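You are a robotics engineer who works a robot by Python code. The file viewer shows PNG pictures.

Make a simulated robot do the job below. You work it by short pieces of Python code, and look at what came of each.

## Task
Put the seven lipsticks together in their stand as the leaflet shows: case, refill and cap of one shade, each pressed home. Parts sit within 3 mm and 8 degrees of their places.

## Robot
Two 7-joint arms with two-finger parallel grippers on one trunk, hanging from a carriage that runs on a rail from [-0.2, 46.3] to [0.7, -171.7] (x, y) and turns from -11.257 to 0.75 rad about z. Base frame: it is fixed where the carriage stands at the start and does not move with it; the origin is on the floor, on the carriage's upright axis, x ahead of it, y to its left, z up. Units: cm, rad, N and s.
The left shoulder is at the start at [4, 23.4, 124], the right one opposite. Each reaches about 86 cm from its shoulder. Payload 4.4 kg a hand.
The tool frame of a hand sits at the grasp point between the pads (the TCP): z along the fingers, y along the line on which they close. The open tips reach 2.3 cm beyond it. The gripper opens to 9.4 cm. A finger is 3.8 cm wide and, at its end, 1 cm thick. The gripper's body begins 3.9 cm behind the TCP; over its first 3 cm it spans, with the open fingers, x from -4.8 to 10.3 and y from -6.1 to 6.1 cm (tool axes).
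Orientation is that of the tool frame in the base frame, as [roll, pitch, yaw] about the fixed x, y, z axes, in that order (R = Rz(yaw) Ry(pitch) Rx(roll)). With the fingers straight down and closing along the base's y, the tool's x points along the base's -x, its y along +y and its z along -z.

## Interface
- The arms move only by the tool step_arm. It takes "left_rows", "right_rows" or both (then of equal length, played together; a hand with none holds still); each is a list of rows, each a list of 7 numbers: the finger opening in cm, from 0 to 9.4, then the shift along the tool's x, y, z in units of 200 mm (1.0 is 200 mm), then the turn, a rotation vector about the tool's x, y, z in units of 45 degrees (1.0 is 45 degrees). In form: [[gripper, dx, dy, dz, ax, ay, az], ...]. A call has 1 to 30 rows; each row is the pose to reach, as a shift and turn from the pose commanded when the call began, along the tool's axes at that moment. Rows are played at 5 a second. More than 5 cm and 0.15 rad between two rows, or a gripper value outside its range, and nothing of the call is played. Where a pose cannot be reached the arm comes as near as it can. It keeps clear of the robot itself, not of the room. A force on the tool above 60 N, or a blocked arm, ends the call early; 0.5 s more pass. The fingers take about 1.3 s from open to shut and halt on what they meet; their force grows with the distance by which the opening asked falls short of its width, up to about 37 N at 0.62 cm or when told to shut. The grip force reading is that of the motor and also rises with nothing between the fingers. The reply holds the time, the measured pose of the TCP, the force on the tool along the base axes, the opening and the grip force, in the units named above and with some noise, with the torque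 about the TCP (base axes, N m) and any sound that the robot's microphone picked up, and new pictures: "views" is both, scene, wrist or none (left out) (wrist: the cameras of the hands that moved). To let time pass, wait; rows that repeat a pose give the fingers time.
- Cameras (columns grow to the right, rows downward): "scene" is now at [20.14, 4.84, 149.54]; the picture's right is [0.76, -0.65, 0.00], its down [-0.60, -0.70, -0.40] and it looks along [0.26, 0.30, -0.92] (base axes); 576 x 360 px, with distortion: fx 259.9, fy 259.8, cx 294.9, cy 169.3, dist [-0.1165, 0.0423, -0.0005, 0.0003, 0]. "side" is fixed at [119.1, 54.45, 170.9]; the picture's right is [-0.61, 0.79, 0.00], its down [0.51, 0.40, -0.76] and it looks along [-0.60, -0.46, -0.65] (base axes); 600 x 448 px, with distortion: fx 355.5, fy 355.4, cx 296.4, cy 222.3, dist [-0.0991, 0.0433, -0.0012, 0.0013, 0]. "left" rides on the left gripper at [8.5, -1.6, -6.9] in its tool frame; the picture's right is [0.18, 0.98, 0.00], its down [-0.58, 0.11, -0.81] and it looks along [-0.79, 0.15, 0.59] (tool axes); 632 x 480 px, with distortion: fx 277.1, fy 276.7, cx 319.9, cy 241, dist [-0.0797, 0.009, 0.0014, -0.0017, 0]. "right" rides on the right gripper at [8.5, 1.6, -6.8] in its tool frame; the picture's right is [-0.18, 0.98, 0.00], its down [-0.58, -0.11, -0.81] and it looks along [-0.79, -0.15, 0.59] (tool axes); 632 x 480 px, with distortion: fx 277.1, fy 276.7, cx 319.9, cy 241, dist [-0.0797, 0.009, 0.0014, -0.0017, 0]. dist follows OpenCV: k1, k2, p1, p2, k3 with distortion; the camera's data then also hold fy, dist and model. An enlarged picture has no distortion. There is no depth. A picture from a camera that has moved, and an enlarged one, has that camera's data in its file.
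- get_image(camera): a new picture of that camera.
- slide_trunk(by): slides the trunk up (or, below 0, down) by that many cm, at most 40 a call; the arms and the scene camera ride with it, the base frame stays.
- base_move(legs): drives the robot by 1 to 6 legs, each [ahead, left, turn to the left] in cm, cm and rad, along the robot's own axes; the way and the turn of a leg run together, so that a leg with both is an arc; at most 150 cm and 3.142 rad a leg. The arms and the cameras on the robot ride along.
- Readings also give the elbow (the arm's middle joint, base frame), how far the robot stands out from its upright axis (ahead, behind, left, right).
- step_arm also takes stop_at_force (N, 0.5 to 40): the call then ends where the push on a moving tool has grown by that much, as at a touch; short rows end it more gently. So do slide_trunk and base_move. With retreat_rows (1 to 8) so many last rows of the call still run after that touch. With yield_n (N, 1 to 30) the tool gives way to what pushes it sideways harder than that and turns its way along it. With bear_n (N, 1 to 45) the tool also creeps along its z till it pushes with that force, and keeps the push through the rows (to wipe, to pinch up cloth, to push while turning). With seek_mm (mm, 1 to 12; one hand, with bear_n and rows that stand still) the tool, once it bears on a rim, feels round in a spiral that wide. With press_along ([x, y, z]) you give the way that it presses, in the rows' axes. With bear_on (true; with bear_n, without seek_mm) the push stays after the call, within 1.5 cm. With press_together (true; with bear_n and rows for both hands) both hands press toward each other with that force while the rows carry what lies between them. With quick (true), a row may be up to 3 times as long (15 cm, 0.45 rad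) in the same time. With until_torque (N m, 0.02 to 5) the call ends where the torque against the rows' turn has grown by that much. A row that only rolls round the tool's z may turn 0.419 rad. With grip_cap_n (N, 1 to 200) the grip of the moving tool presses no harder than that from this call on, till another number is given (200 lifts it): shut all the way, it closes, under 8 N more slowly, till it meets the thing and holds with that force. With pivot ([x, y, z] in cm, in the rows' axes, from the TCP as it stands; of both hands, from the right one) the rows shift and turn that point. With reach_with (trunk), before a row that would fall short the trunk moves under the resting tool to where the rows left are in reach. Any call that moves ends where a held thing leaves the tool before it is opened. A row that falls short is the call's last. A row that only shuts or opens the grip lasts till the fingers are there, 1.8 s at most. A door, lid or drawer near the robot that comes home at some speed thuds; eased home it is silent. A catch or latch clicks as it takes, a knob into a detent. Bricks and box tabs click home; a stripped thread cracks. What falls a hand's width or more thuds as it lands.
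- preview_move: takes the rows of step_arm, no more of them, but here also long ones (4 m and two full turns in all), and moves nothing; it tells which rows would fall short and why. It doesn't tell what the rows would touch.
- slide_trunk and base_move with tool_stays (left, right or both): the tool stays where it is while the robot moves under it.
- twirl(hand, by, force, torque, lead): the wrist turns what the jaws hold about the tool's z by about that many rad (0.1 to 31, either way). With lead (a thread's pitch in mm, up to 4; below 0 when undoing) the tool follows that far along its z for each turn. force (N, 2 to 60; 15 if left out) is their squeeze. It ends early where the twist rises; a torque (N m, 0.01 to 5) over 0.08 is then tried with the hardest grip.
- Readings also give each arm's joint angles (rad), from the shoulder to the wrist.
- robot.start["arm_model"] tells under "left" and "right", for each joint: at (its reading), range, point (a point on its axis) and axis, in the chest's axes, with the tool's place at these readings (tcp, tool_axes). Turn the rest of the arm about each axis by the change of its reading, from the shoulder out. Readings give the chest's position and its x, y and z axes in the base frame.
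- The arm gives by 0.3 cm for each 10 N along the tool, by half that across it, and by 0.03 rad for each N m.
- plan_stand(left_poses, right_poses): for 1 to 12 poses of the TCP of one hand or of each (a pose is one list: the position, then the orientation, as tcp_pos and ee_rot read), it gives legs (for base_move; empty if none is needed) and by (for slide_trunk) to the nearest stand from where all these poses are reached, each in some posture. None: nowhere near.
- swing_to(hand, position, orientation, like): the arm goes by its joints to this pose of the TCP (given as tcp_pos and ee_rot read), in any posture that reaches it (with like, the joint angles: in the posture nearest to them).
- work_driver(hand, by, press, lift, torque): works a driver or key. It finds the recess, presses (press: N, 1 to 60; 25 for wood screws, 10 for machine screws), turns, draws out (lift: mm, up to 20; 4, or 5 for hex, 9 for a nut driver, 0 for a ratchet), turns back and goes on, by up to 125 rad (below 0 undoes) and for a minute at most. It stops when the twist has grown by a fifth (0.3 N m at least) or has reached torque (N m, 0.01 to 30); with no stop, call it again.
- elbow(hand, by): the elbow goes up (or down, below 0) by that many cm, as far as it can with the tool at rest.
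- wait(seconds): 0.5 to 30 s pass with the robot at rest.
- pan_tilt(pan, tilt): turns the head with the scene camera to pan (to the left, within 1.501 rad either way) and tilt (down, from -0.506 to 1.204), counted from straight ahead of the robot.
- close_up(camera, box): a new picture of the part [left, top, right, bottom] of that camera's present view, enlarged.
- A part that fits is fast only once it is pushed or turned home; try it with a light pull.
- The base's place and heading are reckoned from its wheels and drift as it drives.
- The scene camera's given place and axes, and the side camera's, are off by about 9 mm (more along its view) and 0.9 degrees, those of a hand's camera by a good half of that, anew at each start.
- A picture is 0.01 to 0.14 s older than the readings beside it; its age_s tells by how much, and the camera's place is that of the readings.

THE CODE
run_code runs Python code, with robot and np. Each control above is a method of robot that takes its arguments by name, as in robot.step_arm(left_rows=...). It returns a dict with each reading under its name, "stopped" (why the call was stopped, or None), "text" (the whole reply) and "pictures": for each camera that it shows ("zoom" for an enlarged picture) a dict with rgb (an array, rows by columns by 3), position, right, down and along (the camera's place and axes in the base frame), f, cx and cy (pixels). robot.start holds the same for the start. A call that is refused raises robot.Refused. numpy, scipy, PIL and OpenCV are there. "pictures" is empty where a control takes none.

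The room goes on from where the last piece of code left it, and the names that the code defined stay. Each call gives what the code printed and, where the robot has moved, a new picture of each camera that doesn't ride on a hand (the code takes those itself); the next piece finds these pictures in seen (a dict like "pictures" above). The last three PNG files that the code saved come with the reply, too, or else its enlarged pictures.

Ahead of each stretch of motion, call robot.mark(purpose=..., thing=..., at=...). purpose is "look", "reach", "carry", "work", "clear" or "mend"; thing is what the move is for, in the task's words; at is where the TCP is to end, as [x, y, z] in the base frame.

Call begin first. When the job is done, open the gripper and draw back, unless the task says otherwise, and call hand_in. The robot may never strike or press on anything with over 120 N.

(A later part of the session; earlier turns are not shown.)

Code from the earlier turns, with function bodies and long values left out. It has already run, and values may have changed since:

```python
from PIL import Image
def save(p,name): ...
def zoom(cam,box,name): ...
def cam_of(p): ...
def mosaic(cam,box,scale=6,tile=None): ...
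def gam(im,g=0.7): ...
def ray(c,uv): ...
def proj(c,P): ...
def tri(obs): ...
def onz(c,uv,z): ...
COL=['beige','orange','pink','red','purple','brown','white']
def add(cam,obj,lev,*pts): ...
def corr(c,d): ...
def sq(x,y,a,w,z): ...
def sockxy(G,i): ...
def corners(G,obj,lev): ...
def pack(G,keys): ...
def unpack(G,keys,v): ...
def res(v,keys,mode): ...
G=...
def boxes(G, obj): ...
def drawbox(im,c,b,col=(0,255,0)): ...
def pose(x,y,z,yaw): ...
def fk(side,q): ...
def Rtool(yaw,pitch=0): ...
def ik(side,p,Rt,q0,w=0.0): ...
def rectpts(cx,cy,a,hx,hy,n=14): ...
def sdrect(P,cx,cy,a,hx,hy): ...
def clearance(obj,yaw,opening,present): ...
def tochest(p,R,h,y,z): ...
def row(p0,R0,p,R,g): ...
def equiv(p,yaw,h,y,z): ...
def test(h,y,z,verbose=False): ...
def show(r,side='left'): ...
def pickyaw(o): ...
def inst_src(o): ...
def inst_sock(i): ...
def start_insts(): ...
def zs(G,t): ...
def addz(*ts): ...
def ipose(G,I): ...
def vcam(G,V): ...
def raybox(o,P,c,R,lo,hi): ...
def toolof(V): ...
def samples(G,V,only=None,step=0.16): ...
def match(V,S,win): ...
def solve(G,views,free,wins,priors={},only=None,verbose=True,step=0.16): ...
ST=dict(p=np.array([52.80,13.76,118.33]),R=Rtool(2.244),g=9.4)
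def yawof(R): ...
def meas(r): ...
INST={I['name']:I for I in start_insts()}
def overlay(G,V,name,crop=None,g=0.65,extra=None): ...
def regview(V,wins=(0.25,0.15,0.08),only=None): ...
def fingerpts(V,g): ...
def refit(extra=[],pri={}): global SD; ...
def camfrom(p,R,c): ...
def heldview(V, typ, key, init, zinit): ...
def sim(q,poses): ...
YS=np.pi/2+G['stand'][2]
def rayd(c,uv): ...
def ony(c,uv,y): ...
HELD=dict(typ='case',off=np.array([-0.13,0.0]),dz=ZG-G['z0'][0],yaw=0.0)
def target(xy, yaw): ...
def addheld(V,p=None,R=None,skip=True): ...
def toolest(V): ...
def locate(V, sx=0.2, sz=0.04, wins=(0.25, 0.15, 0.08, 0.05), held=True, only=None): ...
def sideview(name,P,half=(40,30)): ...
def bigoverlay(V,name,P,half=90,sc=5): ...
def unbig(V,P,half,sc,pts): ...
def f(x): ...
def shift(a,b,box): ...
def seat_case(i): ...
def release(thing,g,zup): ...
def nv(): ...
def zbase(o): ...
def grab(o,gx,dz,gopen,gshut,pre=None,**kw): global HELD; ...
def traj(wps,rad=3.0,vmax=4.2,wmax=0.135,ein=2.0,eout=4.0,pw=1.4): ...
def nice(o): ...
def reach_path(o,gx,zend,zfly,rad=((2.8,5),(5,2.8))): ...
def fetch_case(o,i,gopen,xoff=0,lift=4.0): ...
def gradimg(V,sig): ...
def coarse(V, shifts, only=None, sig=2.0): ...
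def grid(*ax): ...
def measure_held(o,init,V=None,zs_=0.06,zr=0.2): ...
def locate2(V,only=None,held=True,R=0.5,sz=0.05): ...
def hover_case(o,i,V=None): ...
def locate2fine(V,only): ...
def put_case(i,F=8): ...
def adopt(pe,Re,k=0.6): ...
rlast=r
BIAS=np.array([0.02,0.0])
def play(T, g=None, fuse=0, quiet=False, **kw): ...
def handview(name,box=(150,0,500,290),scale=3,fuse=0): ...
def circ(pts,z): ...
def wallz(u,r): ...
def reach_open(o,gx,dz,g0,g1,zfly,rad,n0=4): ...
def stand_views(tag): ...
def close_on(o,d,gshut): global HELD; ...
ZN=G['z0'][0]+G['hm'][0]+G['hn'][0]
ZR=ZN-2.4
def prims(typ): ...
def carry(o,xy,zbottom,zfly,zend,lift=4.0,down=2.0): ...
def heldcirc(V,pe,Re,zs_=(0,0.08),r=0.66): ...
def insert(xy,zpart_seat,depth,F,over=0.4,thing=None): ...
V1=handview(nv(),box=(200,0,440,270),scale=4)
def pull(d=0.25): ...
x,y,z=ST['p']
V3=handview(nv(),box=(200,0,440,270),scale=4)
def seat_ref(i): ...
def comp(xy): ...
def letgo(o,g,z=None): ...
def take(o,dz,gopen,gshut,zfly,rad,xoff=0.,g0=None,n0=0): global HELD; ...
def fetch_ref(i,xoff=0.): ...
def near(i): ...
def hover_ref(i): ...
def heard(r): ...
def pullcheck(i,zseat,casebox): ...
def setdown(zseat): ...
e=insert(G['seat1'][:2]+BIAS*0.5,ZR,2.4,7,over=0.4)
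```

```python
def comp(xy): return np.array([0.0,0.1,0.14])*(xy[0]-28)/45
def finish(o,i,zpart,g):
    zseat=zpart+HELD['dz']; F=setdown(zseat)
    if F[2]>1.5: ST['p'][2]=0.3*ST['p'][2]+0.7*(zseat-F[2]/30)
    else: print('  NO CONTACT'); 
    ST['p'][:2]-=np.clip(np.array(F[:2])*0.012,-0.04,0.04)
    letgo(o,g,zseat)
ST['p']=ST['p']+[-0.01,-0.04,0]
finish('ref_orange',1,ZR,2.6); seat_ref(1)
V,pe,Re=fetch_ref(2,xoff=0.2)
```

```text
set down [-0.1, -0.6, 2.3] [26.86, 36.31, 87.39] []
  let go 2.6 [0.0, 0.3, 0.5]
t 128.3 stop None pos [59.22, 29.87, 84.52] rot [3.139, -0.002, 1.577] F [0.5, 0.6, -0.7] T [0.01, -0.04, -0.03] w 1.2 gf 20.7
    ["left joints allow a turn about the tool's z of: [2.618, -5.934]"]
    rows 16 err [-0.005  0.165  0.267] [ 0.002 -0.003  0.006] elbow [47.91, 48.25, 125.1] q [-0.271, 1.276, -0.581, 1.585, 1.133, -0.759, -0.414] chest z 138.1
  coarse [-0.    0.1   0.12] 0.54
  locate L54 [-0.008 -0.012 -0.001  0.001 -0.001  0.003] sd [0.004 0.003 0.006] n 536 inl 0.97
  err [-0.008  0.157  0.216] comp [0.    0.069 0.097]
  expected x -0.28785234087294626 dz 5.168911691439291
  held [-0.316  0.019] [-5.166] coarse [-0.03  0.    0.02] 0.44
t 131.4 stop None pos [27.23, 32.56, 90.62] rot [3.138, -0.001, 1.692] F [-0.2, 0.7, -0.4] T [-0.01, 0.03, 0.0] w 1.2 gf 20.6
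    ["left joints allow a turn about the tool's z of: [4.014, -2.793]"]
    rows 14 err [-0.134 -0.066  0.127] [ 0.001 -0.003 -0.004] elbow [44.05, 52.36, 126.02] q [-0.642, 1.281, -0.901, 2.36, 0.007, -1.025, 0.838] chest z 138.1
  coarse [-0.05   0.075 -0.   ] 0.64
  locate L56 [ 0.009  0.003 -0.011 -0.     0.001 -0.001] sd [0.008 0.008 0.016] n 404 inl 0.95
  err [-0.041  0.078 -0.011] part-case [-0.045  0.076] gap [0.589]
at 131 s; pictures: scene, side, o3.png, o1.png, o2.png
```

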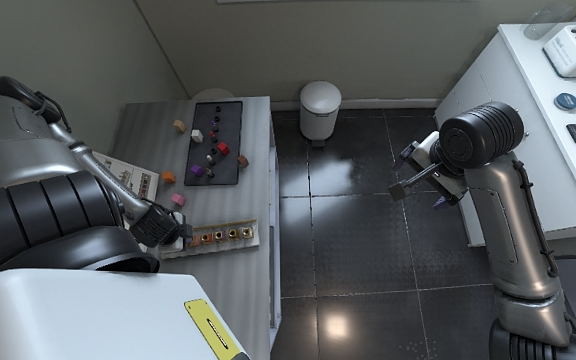

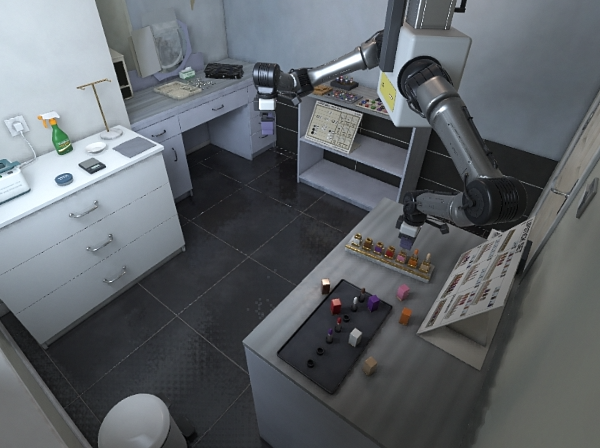

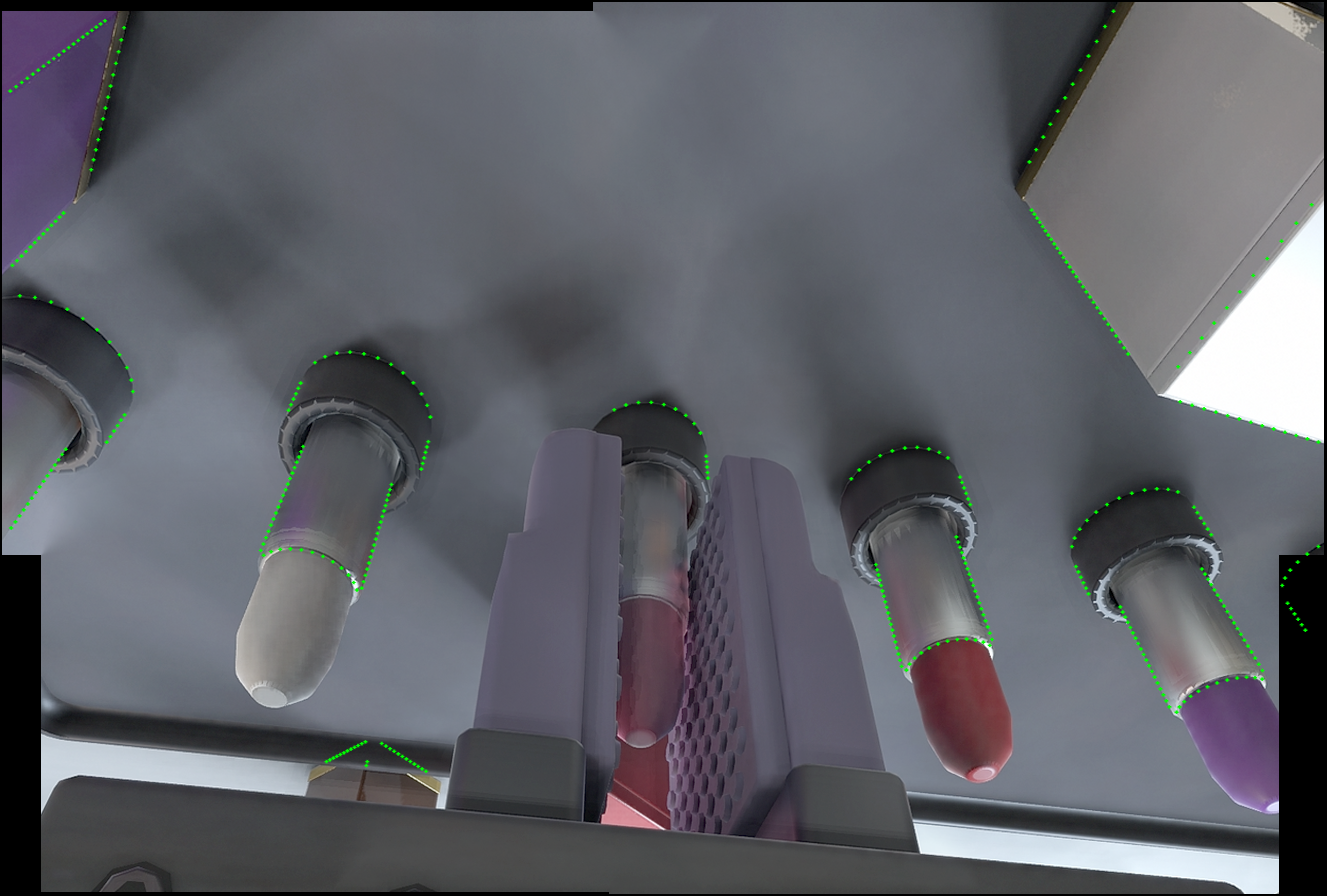

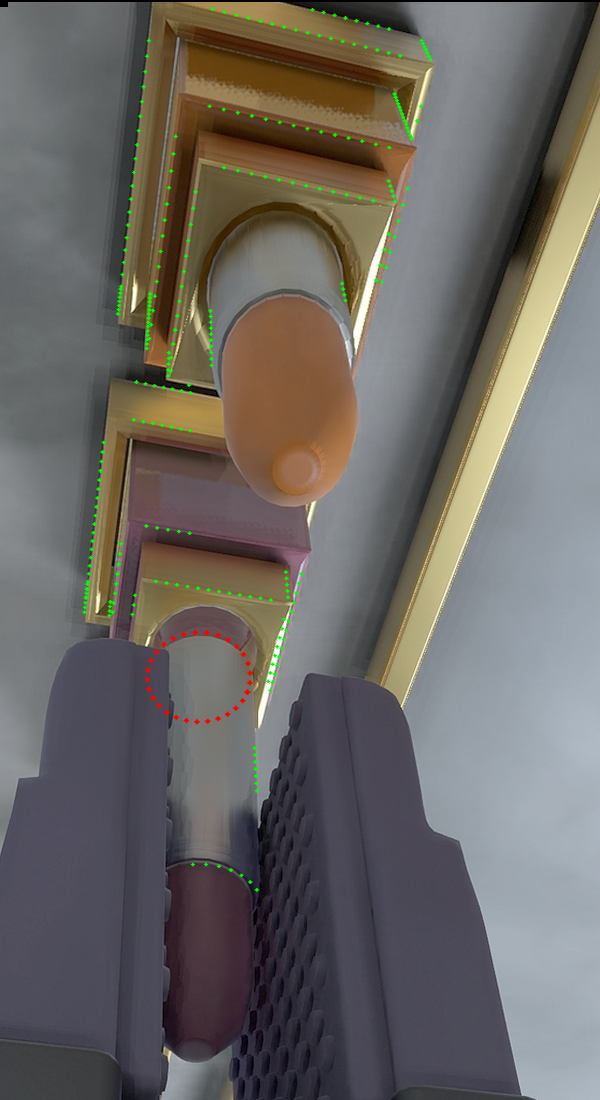

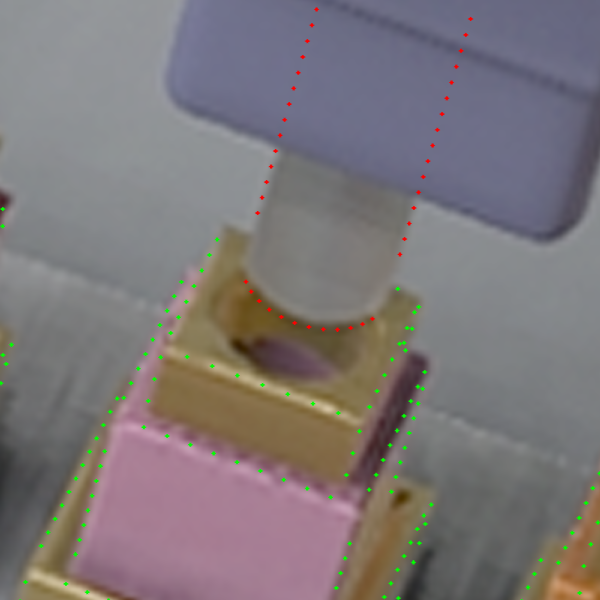

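```python
def pullcheck(casebox):
    A=handview(nv(),box=(200,0,440,270),scale=4)
    pull(0.25); B=handview(nv(),box=(200,0,440,270),scale=4)
    def sh(b):
        try: return shift(A['img'],B['img'],b)
        except Exception as ex: return np.array([np.nan,np.nan])
    st=sh((900,150,1090,600)) if False else sh((760,150,1050,600)); cs=sh(casebox)
    print('  stand moved',st,'case moved',cs)
    Image.fromarray(np.hstack([gam(A['img'])[400:950,380:800],gam(B['img'])[400:950,380:800]])).save('o4.png')
    return np.linalg.norm(st)>4 and np.linalg.norm(cs)<1.5
def put_ref(i,pe,k=0.35):
    ST['p']=ST['p']+k*(pe-ST['p']); o='ref_'+COL[i]; zseat=ZR+HELD['dz']
    robot.mark(purpose='work',thing=nice(o),at=[*map(float,target(G['seat%d'%i],YS)),float(zseat)])
    e=insert(G['seat%d'%i][:2]+BIAS*0.5,ZR,2.4,7,over=0.4)
    assert heard(rlast) and abs(e)<0.35
    ST['p'][2]=zseat+0.06+0.3*e
    assert pullcheck((525,655,585,730))
    finish(o,i,ZR,2.6); seat_ref(i)
put_ref(2,pe)
V,pe,Re=fetch_ref(3)
```

```text
correction [ 0.025 -0.027] seat 87.4925101421114 gap 0.5960250335476389
t 133.9 stop stopped in row 9 (left hand): the force on the tool changed by as much as was asked; the commanded pose now lies on the row's line, as far along as the tool got pos [27.4, 32.57, 87.51] rot [3.14, -0.001, 1.694] F [0.0, -0.2, 1.0] T [-0.02, 0.03, -0.06] w 1.19 gf 19.9
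    ["left joints allow a turn about the tool's z of: [4.189, -4.014]", 'heard: snap', "stopped in row 9 (left hand): the force on the tool changed by as much as was asked; the commanded pose now lies on the row's line, as far along as the tool got"]
    rows 9 err [ 0.026 -0.056  0.417] [ 0.001 -0.001 -0.002] elbow [43.2, 52.37, 123.98] q [-0.613, 1.215, -0.908, 2.271, 0.023, -0.991, 0.792] chest z 138.09
  seat error 0.017489857888605798
  pull [-0.1, -0.4, 0.1] [27.34, 32.61, 87.96] []
  stand moved [-10.13   -9.494] case moved [-0.467 -0.284]
  set down [0.7, -0.4, 4.7] [27.33, 32.65, 87.66] []
  let go 2.6 [-0.1, -0.5, 0.4]
t 140.3 stop None pos [63.9, 29.69, 84.3] rot [3.141, -0.003, 1.572] F [-0.3, -0.4, 0.4] T [0.01, 0.0, -0.01] w 1.21 gf 20.7
    ["left joints allow a turn about the tool's z of: [2.443, -5.76]"]
    rows 17 err [0.045 0.175 0.062] [ 0.003 -0.001  0.001] elbow [47.16, 47.05, 122.58] q [-0.197, 1.19, -0.492, 1.414, 1.208, -0.862, -0.632] chest z 138.1
  coarse [ 0.05  0.05 -0.12] 0.6
  locate L59 [ 0.005 -0.02  -0.065  0.002 -0.001  0.002] sd [0.003 0.004 0.007] n 525 inl 0.97
  err [ 0.055  0.11  -0.074] comp [0.    0.08  0.112]
  expected x -0.029789294837806173 dz 4.864805269856319
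  held [0.004 0.049] [-4.869] coarse [ 0.05   0.02  -0.005] 0.67
t 143.7 stop None pos [27.9, 28.15, 90.16] rot [3.141, 0.0, 1.699] F [0.5, -0.1, -0.3] T [-0.01, -0.01, -0.02] w 1.2 gf 20.4
    ["left joints allow a turn about the tool's z of: [4.014, -3.84]"]
    rows 15 err [-0.003  0.004 -0.036] [ 0.    -0.001  0.003] elbow [40.38, 53.7, 123.21] q [-0.693, 1.127, -0.67, 2.368, 0.162, -1.143, 0.609] chest z 138.08
  coarse [ 0.025 -0.    -0.12 ] 0.65
  locate L61 [ 0.014  0.012  0.019 -0.    -0.     0.   ] sd [0.007 0.008 0.016] n 377 inl 0.89
  err [ 0.039  0.012 -0.101] part-case [0.039 0.012] gap [0.499]
at 144 s; pictures: scene, side, o3.png, o1.png, o2.png
```

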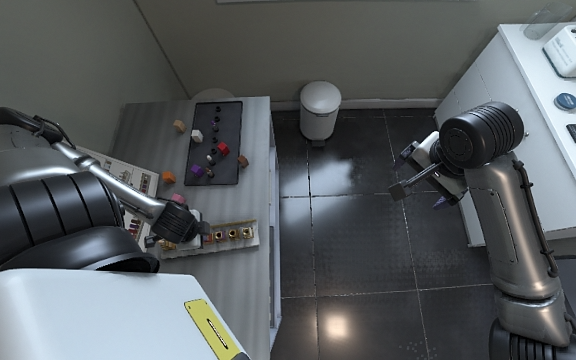

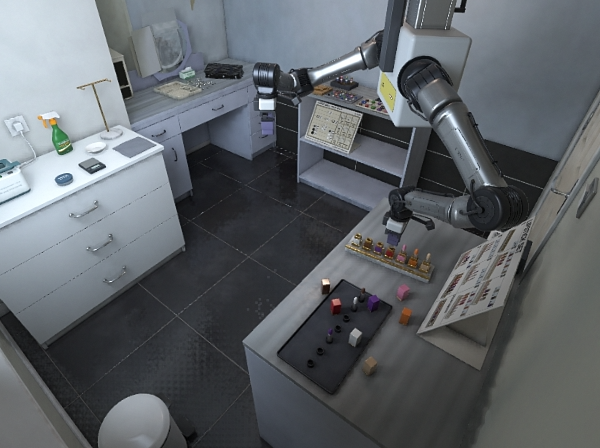

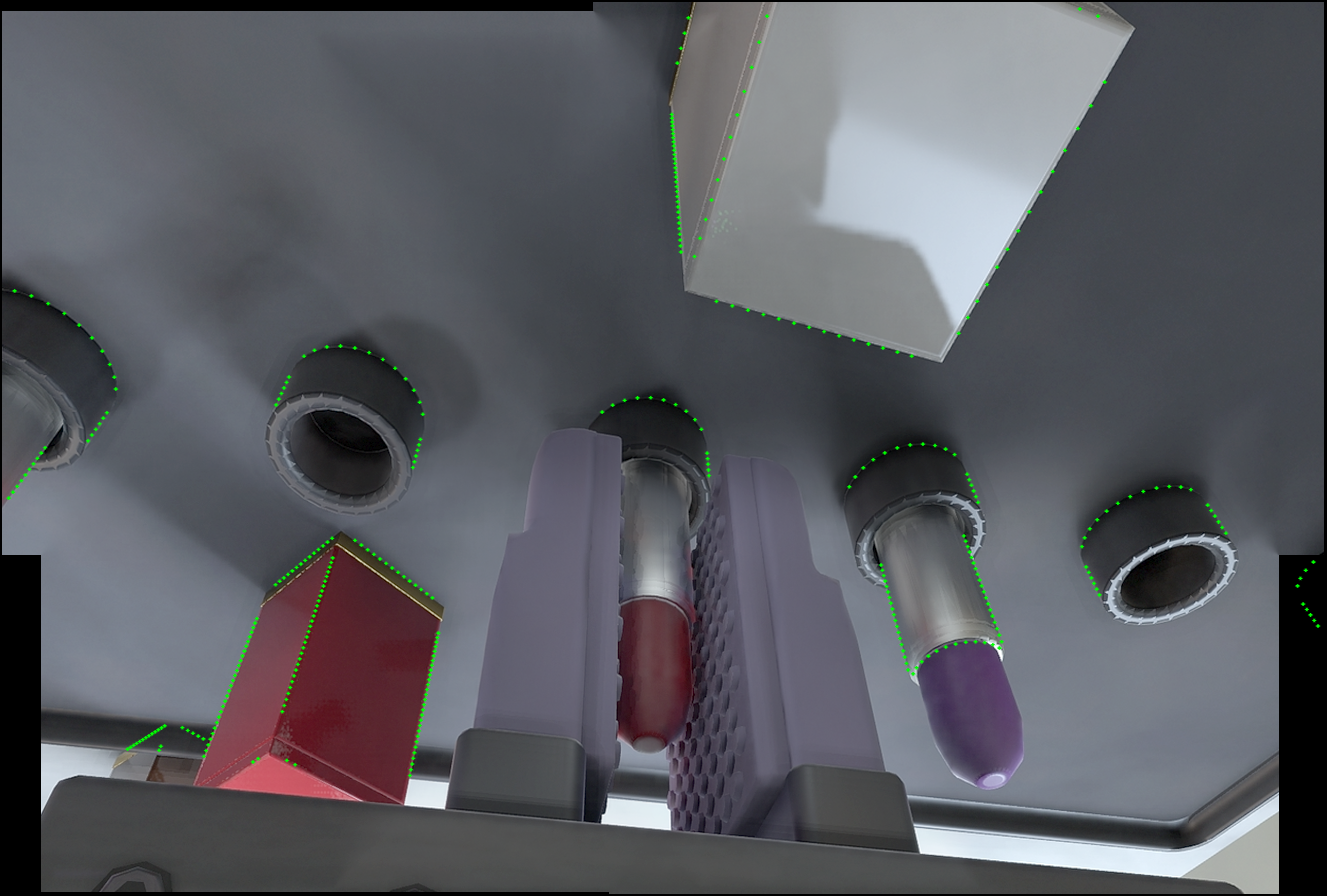

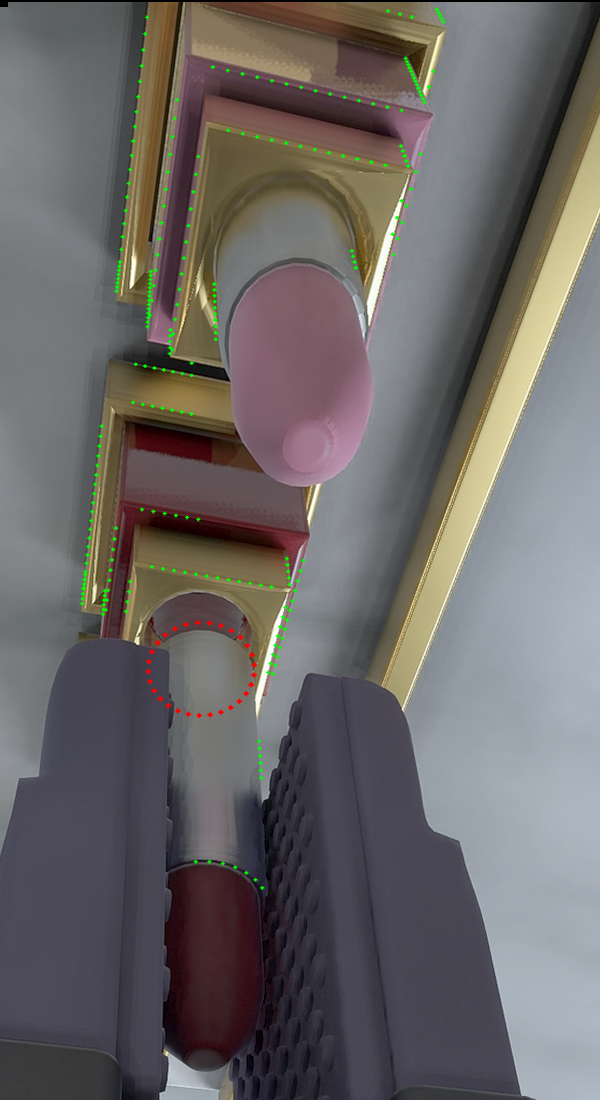

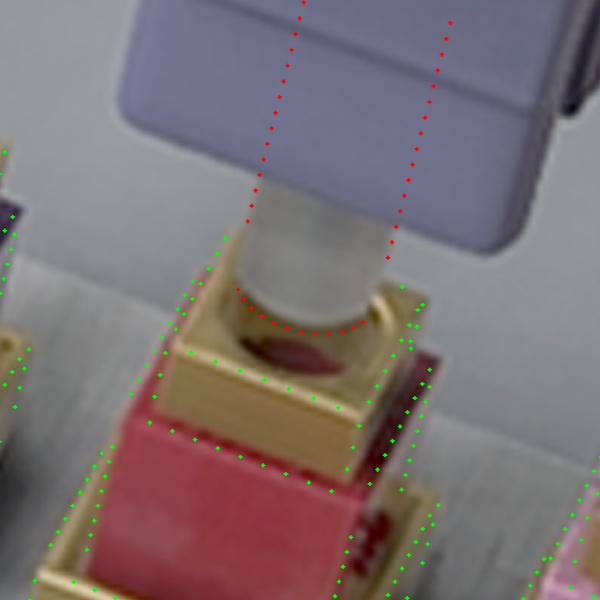

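```python
put_ref(3,pe)
V,pe,Re=fetch_ref(4)
```

```text
correction [-0.004 -0.004] seat 87.19596866645027 gap 0.5648223996134107
t 146.0 stop stopped in row 9 (left hand): the force on the tool changed by as much as was asked; the commanded pose now lies on the row's line, as far along as the tool got pos [27.94, 28.14, 87.31] rot [3.141, 0.0, 1.699] F [-0.9, 0.3, -0.1] T [0.03, 0.02, 0.0] w 1.2 gf 20.7
    ["left joints allow a turn about the tool's z of: [4.014, -3.665]", 'heard: snap', "stopped in row 9 (left hand): the force on the tool changed by as much as was asked; the commanded pose now lies on the row's line, as far along as the tool got"]
    rows 9 err [ 0.027 -0.006  0.514] [ 0.    -0.001  0.003] elbow [39.15, 53.66, 120.94] q [-0.66, 1.07, -0.691, 2.278, 0.161, -1.105, 0.567] chest z 138.08
  seat error 0.1140313335497325
  pull [0.1, 1.9, -1.5] [28.0, 28.06, 87.49] []
  stand moved [  0.94  -14.807] case moved [-0.521 -0.454]
  set down [-0.6, 0.0, 5.5] [27.89, 28.08, 87.23] []
  let go 2.62 [-0.5, -0.2, -0.7]
t 152.5 stop None pos [68.4, 29.47, 84.46] rot [3.137, 0.002, 1.572] F [-0.2, 0.2, 0.0] T [0.0, 0.01, 0.01] w 1.2 gf 20.5
    ["left joints allow a turn about the tool's z of: [2.094, -5.411]"]
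    rows 18 err [-0.073 -0.048  0.236] [-0.002 -0.005  0.001] elbow [47.27, 45.36, 120.09] q [-0.105, 1.103, -0.394, 1.243, 1.22, -0.972, -0.82] chest z 138.08
  coarse [-0.05  -0.125  0.12 ] 0.66
  locate L64 [ 0.003 -0.018 -0.034 -0.    -0.002  0.003] sd [0.004 0.005 0.01 ] n 290 inl 0.99
  err [-0.047 -0.053  0.212] comp [0.    0.09  0.126]
  expected x 0.14268578191840509 dz 5.135993653780815
  held [0.089 0.015] [-5.132] coarse [-0.05 -0.02  0.02] 0.62
t 156.0 stop None pos [28.49, 23.93, 90.69] rot [-3.135, 0.0, 1.696] F [-0.3, 0.2, 0.2] T [0.0, 0.02, -0.03] w 1.19 gf 20.5
    ["left joints allow a turn about the tool's z of: [4.014, -2.967]"]
    rows 16 err [0.033 0.05  0.232] [-0.001  0.007 -0.   ] elbow [37.03, 53.22, 118.73] q [-0.66, 0.974, -0.541, 2.388, 0.26, -1.297, 0.433] chest z 137.98
  coarse [-0.05  0.05  0.12] 0.65
  locate L66 [-0.014  0.026  0.051 -0.     0.    -0.003] sd [0.008 0.008 0.016] n 391 inl 0.91
  err [-0.064  0.076  0.171] part-case [-0.065  0.074] gap [0.771]
at 156 s; pictures: scene, side, o3.png, o1.png, o2.png
```

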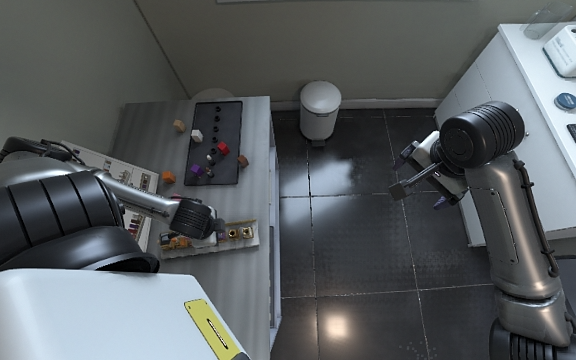

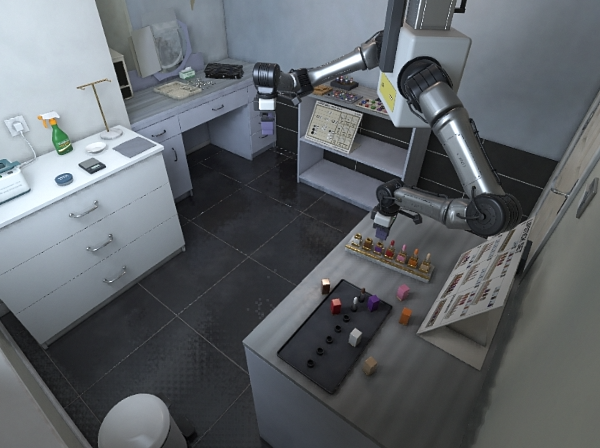

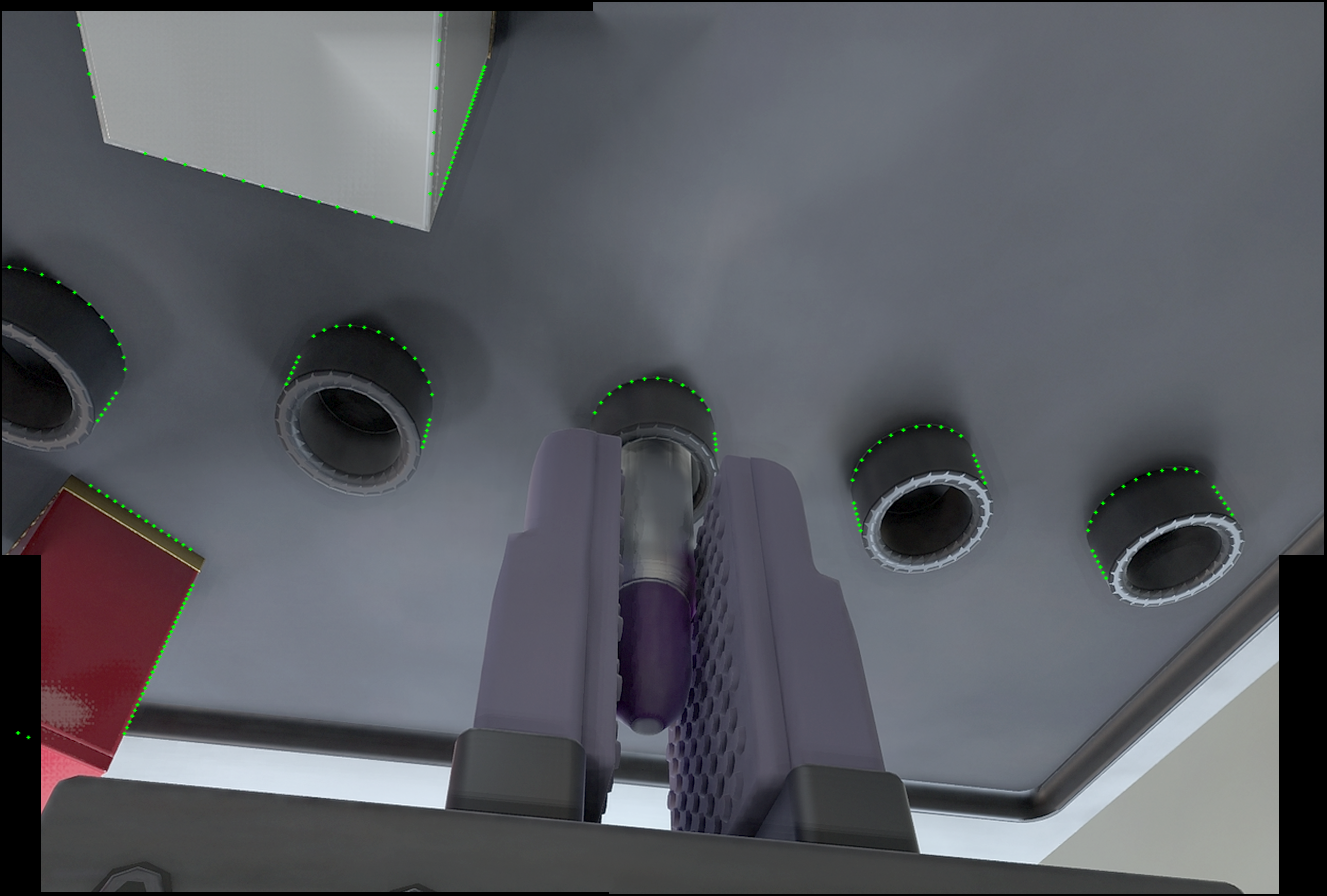

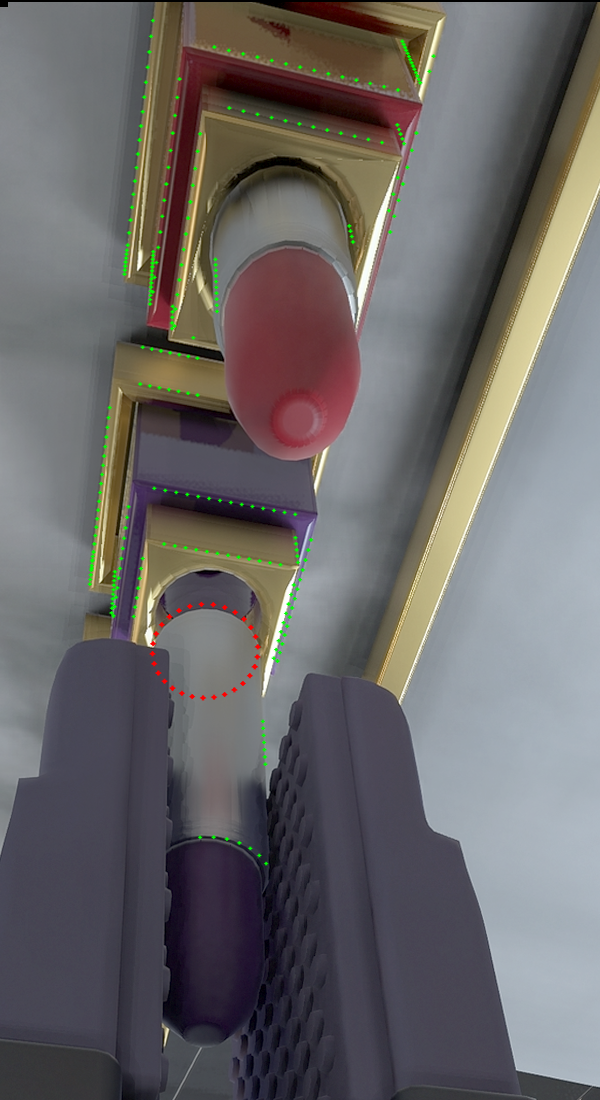

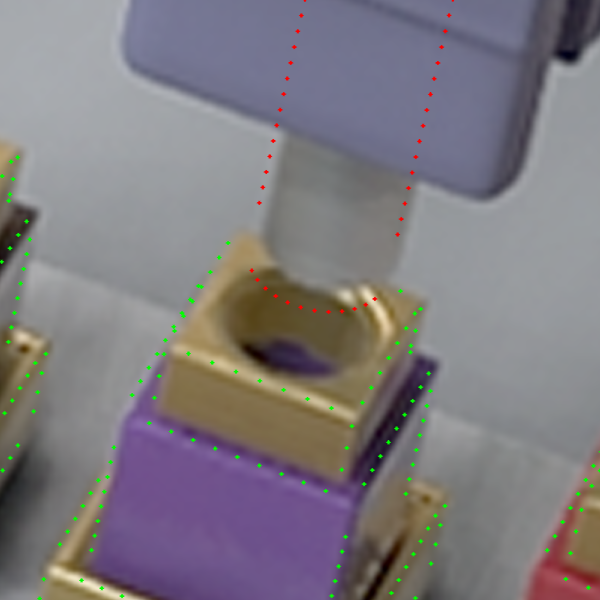

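```python
put_ref(4,pe+[0,0.07,0.12],k=0.4)
V,pe,Re=fetch_ref(5,xoff=-0.15)
```

```text
correction [ 0.036 -0.058] seat 87.45849662196304 gap 0.716532794141719
t 158.6 stop stopped in row 9 (left hand): the force on the tool changed by as much as was asked; the commanded pose now lies on the row's line, as far along as the tool got pos [28.42, 23.85, 87.58] rot [3.139, 0.003, 1.698] F [0.1, 1.1, 0.4] T [0.05, -0.02, -0.02] w 1.19 gf 19.8
    ["left joints allow a turn about the tool's z of: [4.363, -2.967]", 'heard: snap', "stopped in row 9 (left hand): the force on the tool changed by as much as was asked; the commanded pose now lies on the row's line, as far along as the tool got"]
    rows 9 err [-0.047 -0.03   0.522] [-0.003 -0.003  0.002] elbow [35.49, 52.72, 116.84] q [-0.627, 0.918, -0.574, 2.285, 0.232, -1.251, 0.4] chest z 137.98
  seat error 0.12150337803696232
  pull [0.6, 1.3, -1.2] [28.41, 23.71, 87.67] []
  stand moved [-2.918 -9.833] case moved [0.351 0.127]
  set down [-1.3, 1.6, 10.5] [28.52, 23.82, 87.6] []
  let go 2.58 [0.9, 1.1, -0.4]
t 164.7 stop None pos [50.06, 29.4, 84.47] rot [-3.141, -0.002, 1.574] F [-0.6, 0.6, 0.1] T [-0.02, -0.03, 0.01] w 1.22 gf 20.3
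    ["left joints allow a turn about the tool's z of: [3.142, -4.887]"]
    rows 14 err [0.072 0.049 0.188] [0.002 0.001 0.003] elbow [44.52, 51.16, 124.65] q [-0.562, 1.216, -0.382, 1.838, 0.833, -0.817, -0.138] chest z 137.98
  coarse [ 0.025  0.075 -0.   ] 0.57
  locate L69 [ 0.025 -0.029 -0.018  0.     0.001  0.002] sd [0.005 0.006 0.011] n 403 inl 0.93
  err [0.05  0.095 0.05 ] comp [0.    0.049 0.068]
  expected x 0.10377381450504913 dz 5.031874293221378
  held [0.074 0.032] [-5.032] coarse [-0.01  0.02  0.02] 0.66
t 167.5 stop None pos [28.88, 19.62, 90.3] rot [3.139, 0.004, 1.697] F [-0.3, 0.3, -0.3] T [-0.01, -0.02, 0.01] w 1.22 gf 20.8
    ["left joints allow a turn about the tool's z of: [4.363, -2.793]"]
    rows 12 err [-0.113 -0.127 -0.059] [-0.004 -0.003  0.001] elbow [35.4, 51.07, 114.5] q [-0.527, 0.86, -0.557, 2.356, 0.295, -1.419, 0.361] chest z 137.97
  coarse [-0.    -0.025  0.06 ] 0.67
  locate L71 [-0.01  -0.006  0.003 -0.     0.    -0.   ] sd [0.008 0.008 0.017] n 390 inl 0.91
  err [-0.01  -0.031  0.063] part-case [-0.011 -0.033] gap [0.663]
at 168 s; pictures: scene, side, o3.png, o1.png, o2.png
```

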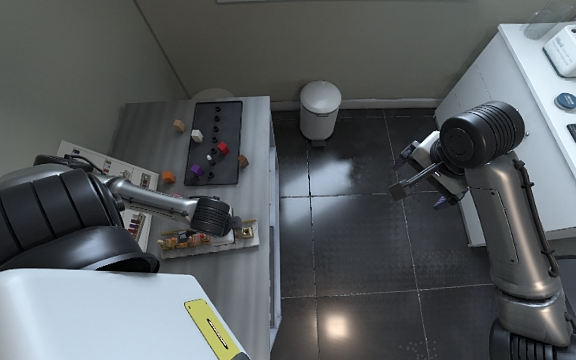

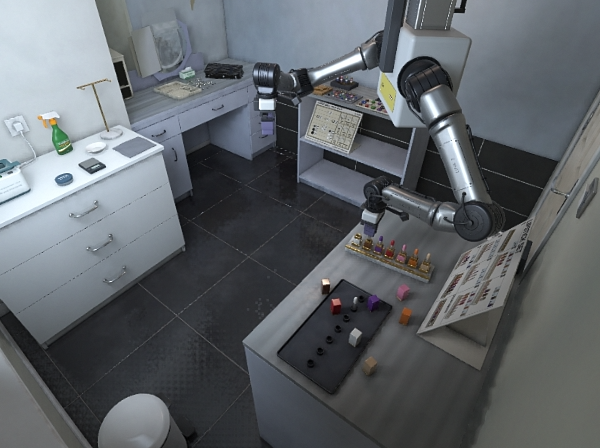

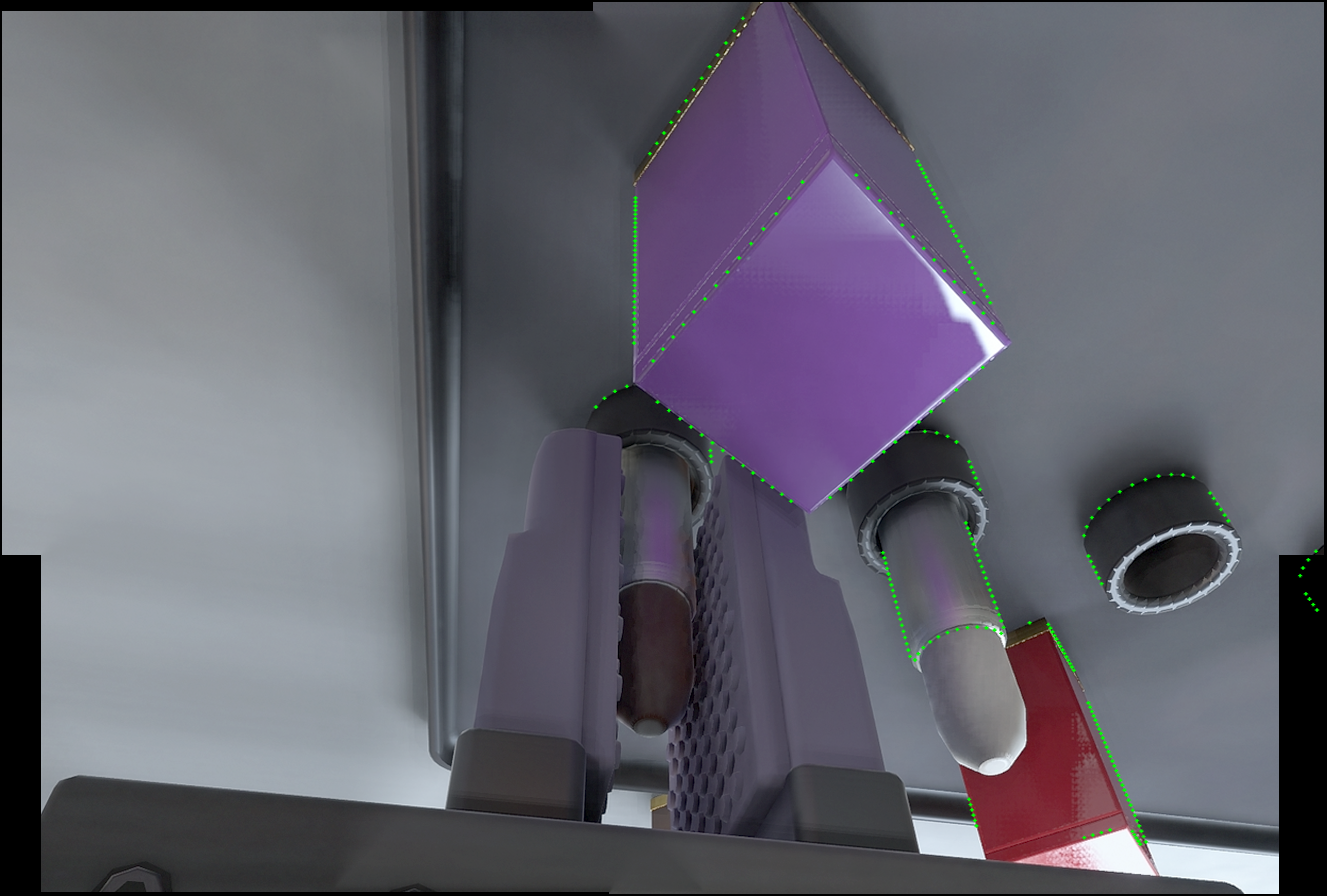

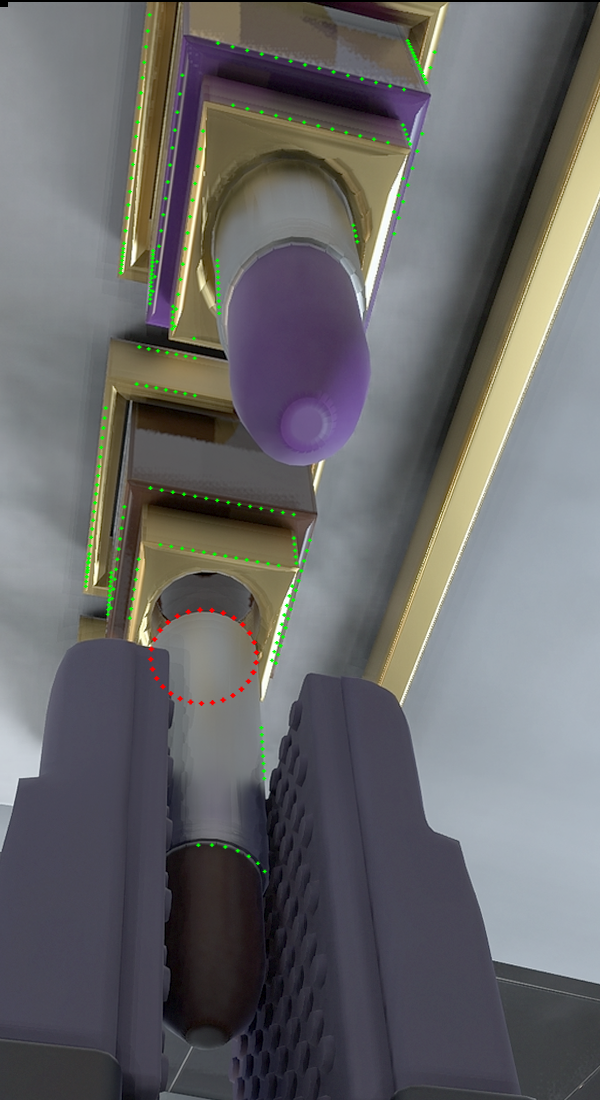

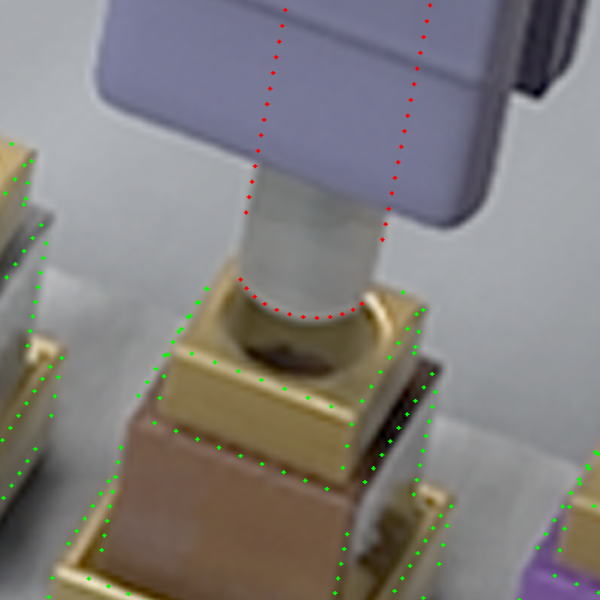

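```python
put_ref(5,pe)
V,pe,Re=fetch_ref(6)
```

```text
correction [0.014 0.011] seat 87.35852101191313 gap 0.6220937292871498
t 170.0 stop stopped in row 9 (left hand): the force on the tool changed by as much as was asked; the commanded pose now lies on the row's line, as far along as the tool got pos [28.89, 19.78, 87.56] rot [3.139, 0.004, 1.697] F [0.0, -0.1, 1.0] T [0.0, 0.0, 0.01] w 1.22 gf 20.8
    ["left joints allow a turn about the tool's z of: [4.538, -2.793]", 'heard: snap', "stopped in row 9 (left hand): the force on the tool changed by as much as was asked; the commanded pose now lies on the row's line, as far along as the tool got"]
    rows 9 err [-0.113  0.033  0.601] [-0.004 -0.003  0.001] elbow [34.94, 50.39, 113.26] q [-0.517, 0.829, -0.578, 2.265, 0.274, -1.354, 0.337] chest z 137.96
  seat error 0.20147898808687614
  pull [0.8, 0.6, -0.3] [29.13, 19.62, 87.71] []
  stand moved [  1.754 -22.389] case moved [-0.251  0.17 ]
  set down [-1.3, 1.0, 9.4] [29.07, 19.8, 87.4] []
  let go 2.63 [0.3, -0.8, 0.6]
t 176.1 stop None pos [54.64, 29.37, 84.21] rot [3.139, 0.004, 1.575] F [0.5, -0.5, 0.3] T [-0.06, 0.01, -0.02] w 1.22 gf 20.5
    ["left joints allow a turn about the tool's z of: [2.793, -6.109]"]
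    rows 15 err [ 0.037 -0.126 -0.057] [-0.004 -0.003  0.004] elbow [45.15, 50.34, 123.65] q [-0.501, 1.196, -0.337, 1.717, 0.963, -0.834, -0.319] chest z 137.97
  coarse [ 0.075 -0.025 -0.06 ] 0.64
  locate L74 [ 0.005 -0.012 -0.017 -0.     0.    -0.001] sd [0.004 0.006 0.012] n 231 inl 0.98
  err [0.08  0.022 0.006] comp [0.    0.059 0.083]
  expected x 0.036930855269285086 dz 4.973129318097932
  held [0.06  0.045] [-4.977] coarse [ 0.03   0.02  -0.005] 0.68
t 179.0 stop None pos [29.37, 15.69, 90.23] rot [-3.136, -0.002, 1.692] F [0.0, 0.2, -0.4] T [0.03, 0.0, 0.0] w 1.22 gf 19.8
    ["left joints allow a turn about the tool's z of: [4.538, -2.618]"]
    rows 13 err [-0.135  0.074 -0.074] [ 0.001  0.006 -0.004] elbow [34.99, 47.39, 110.92] q [-0.389, 0.77, -0.593, 2.314, 0.333, -1.525, 0.323] chest z 138.0
  coarse [-0.175  0.075 -0.06 ] 0.66
  locate L76 [ 0.016 -0.006 -0.028 -0.001  0.001  0.001] sd [0.008 0.008 0.017] n 381 inl 0.89
  err [-0.159  0.069 -0.088] part-case [-0.164  0.064] gap [0.512]
at 179 s; pictures: scene, side, o3.png, o1.png, o2.png
```

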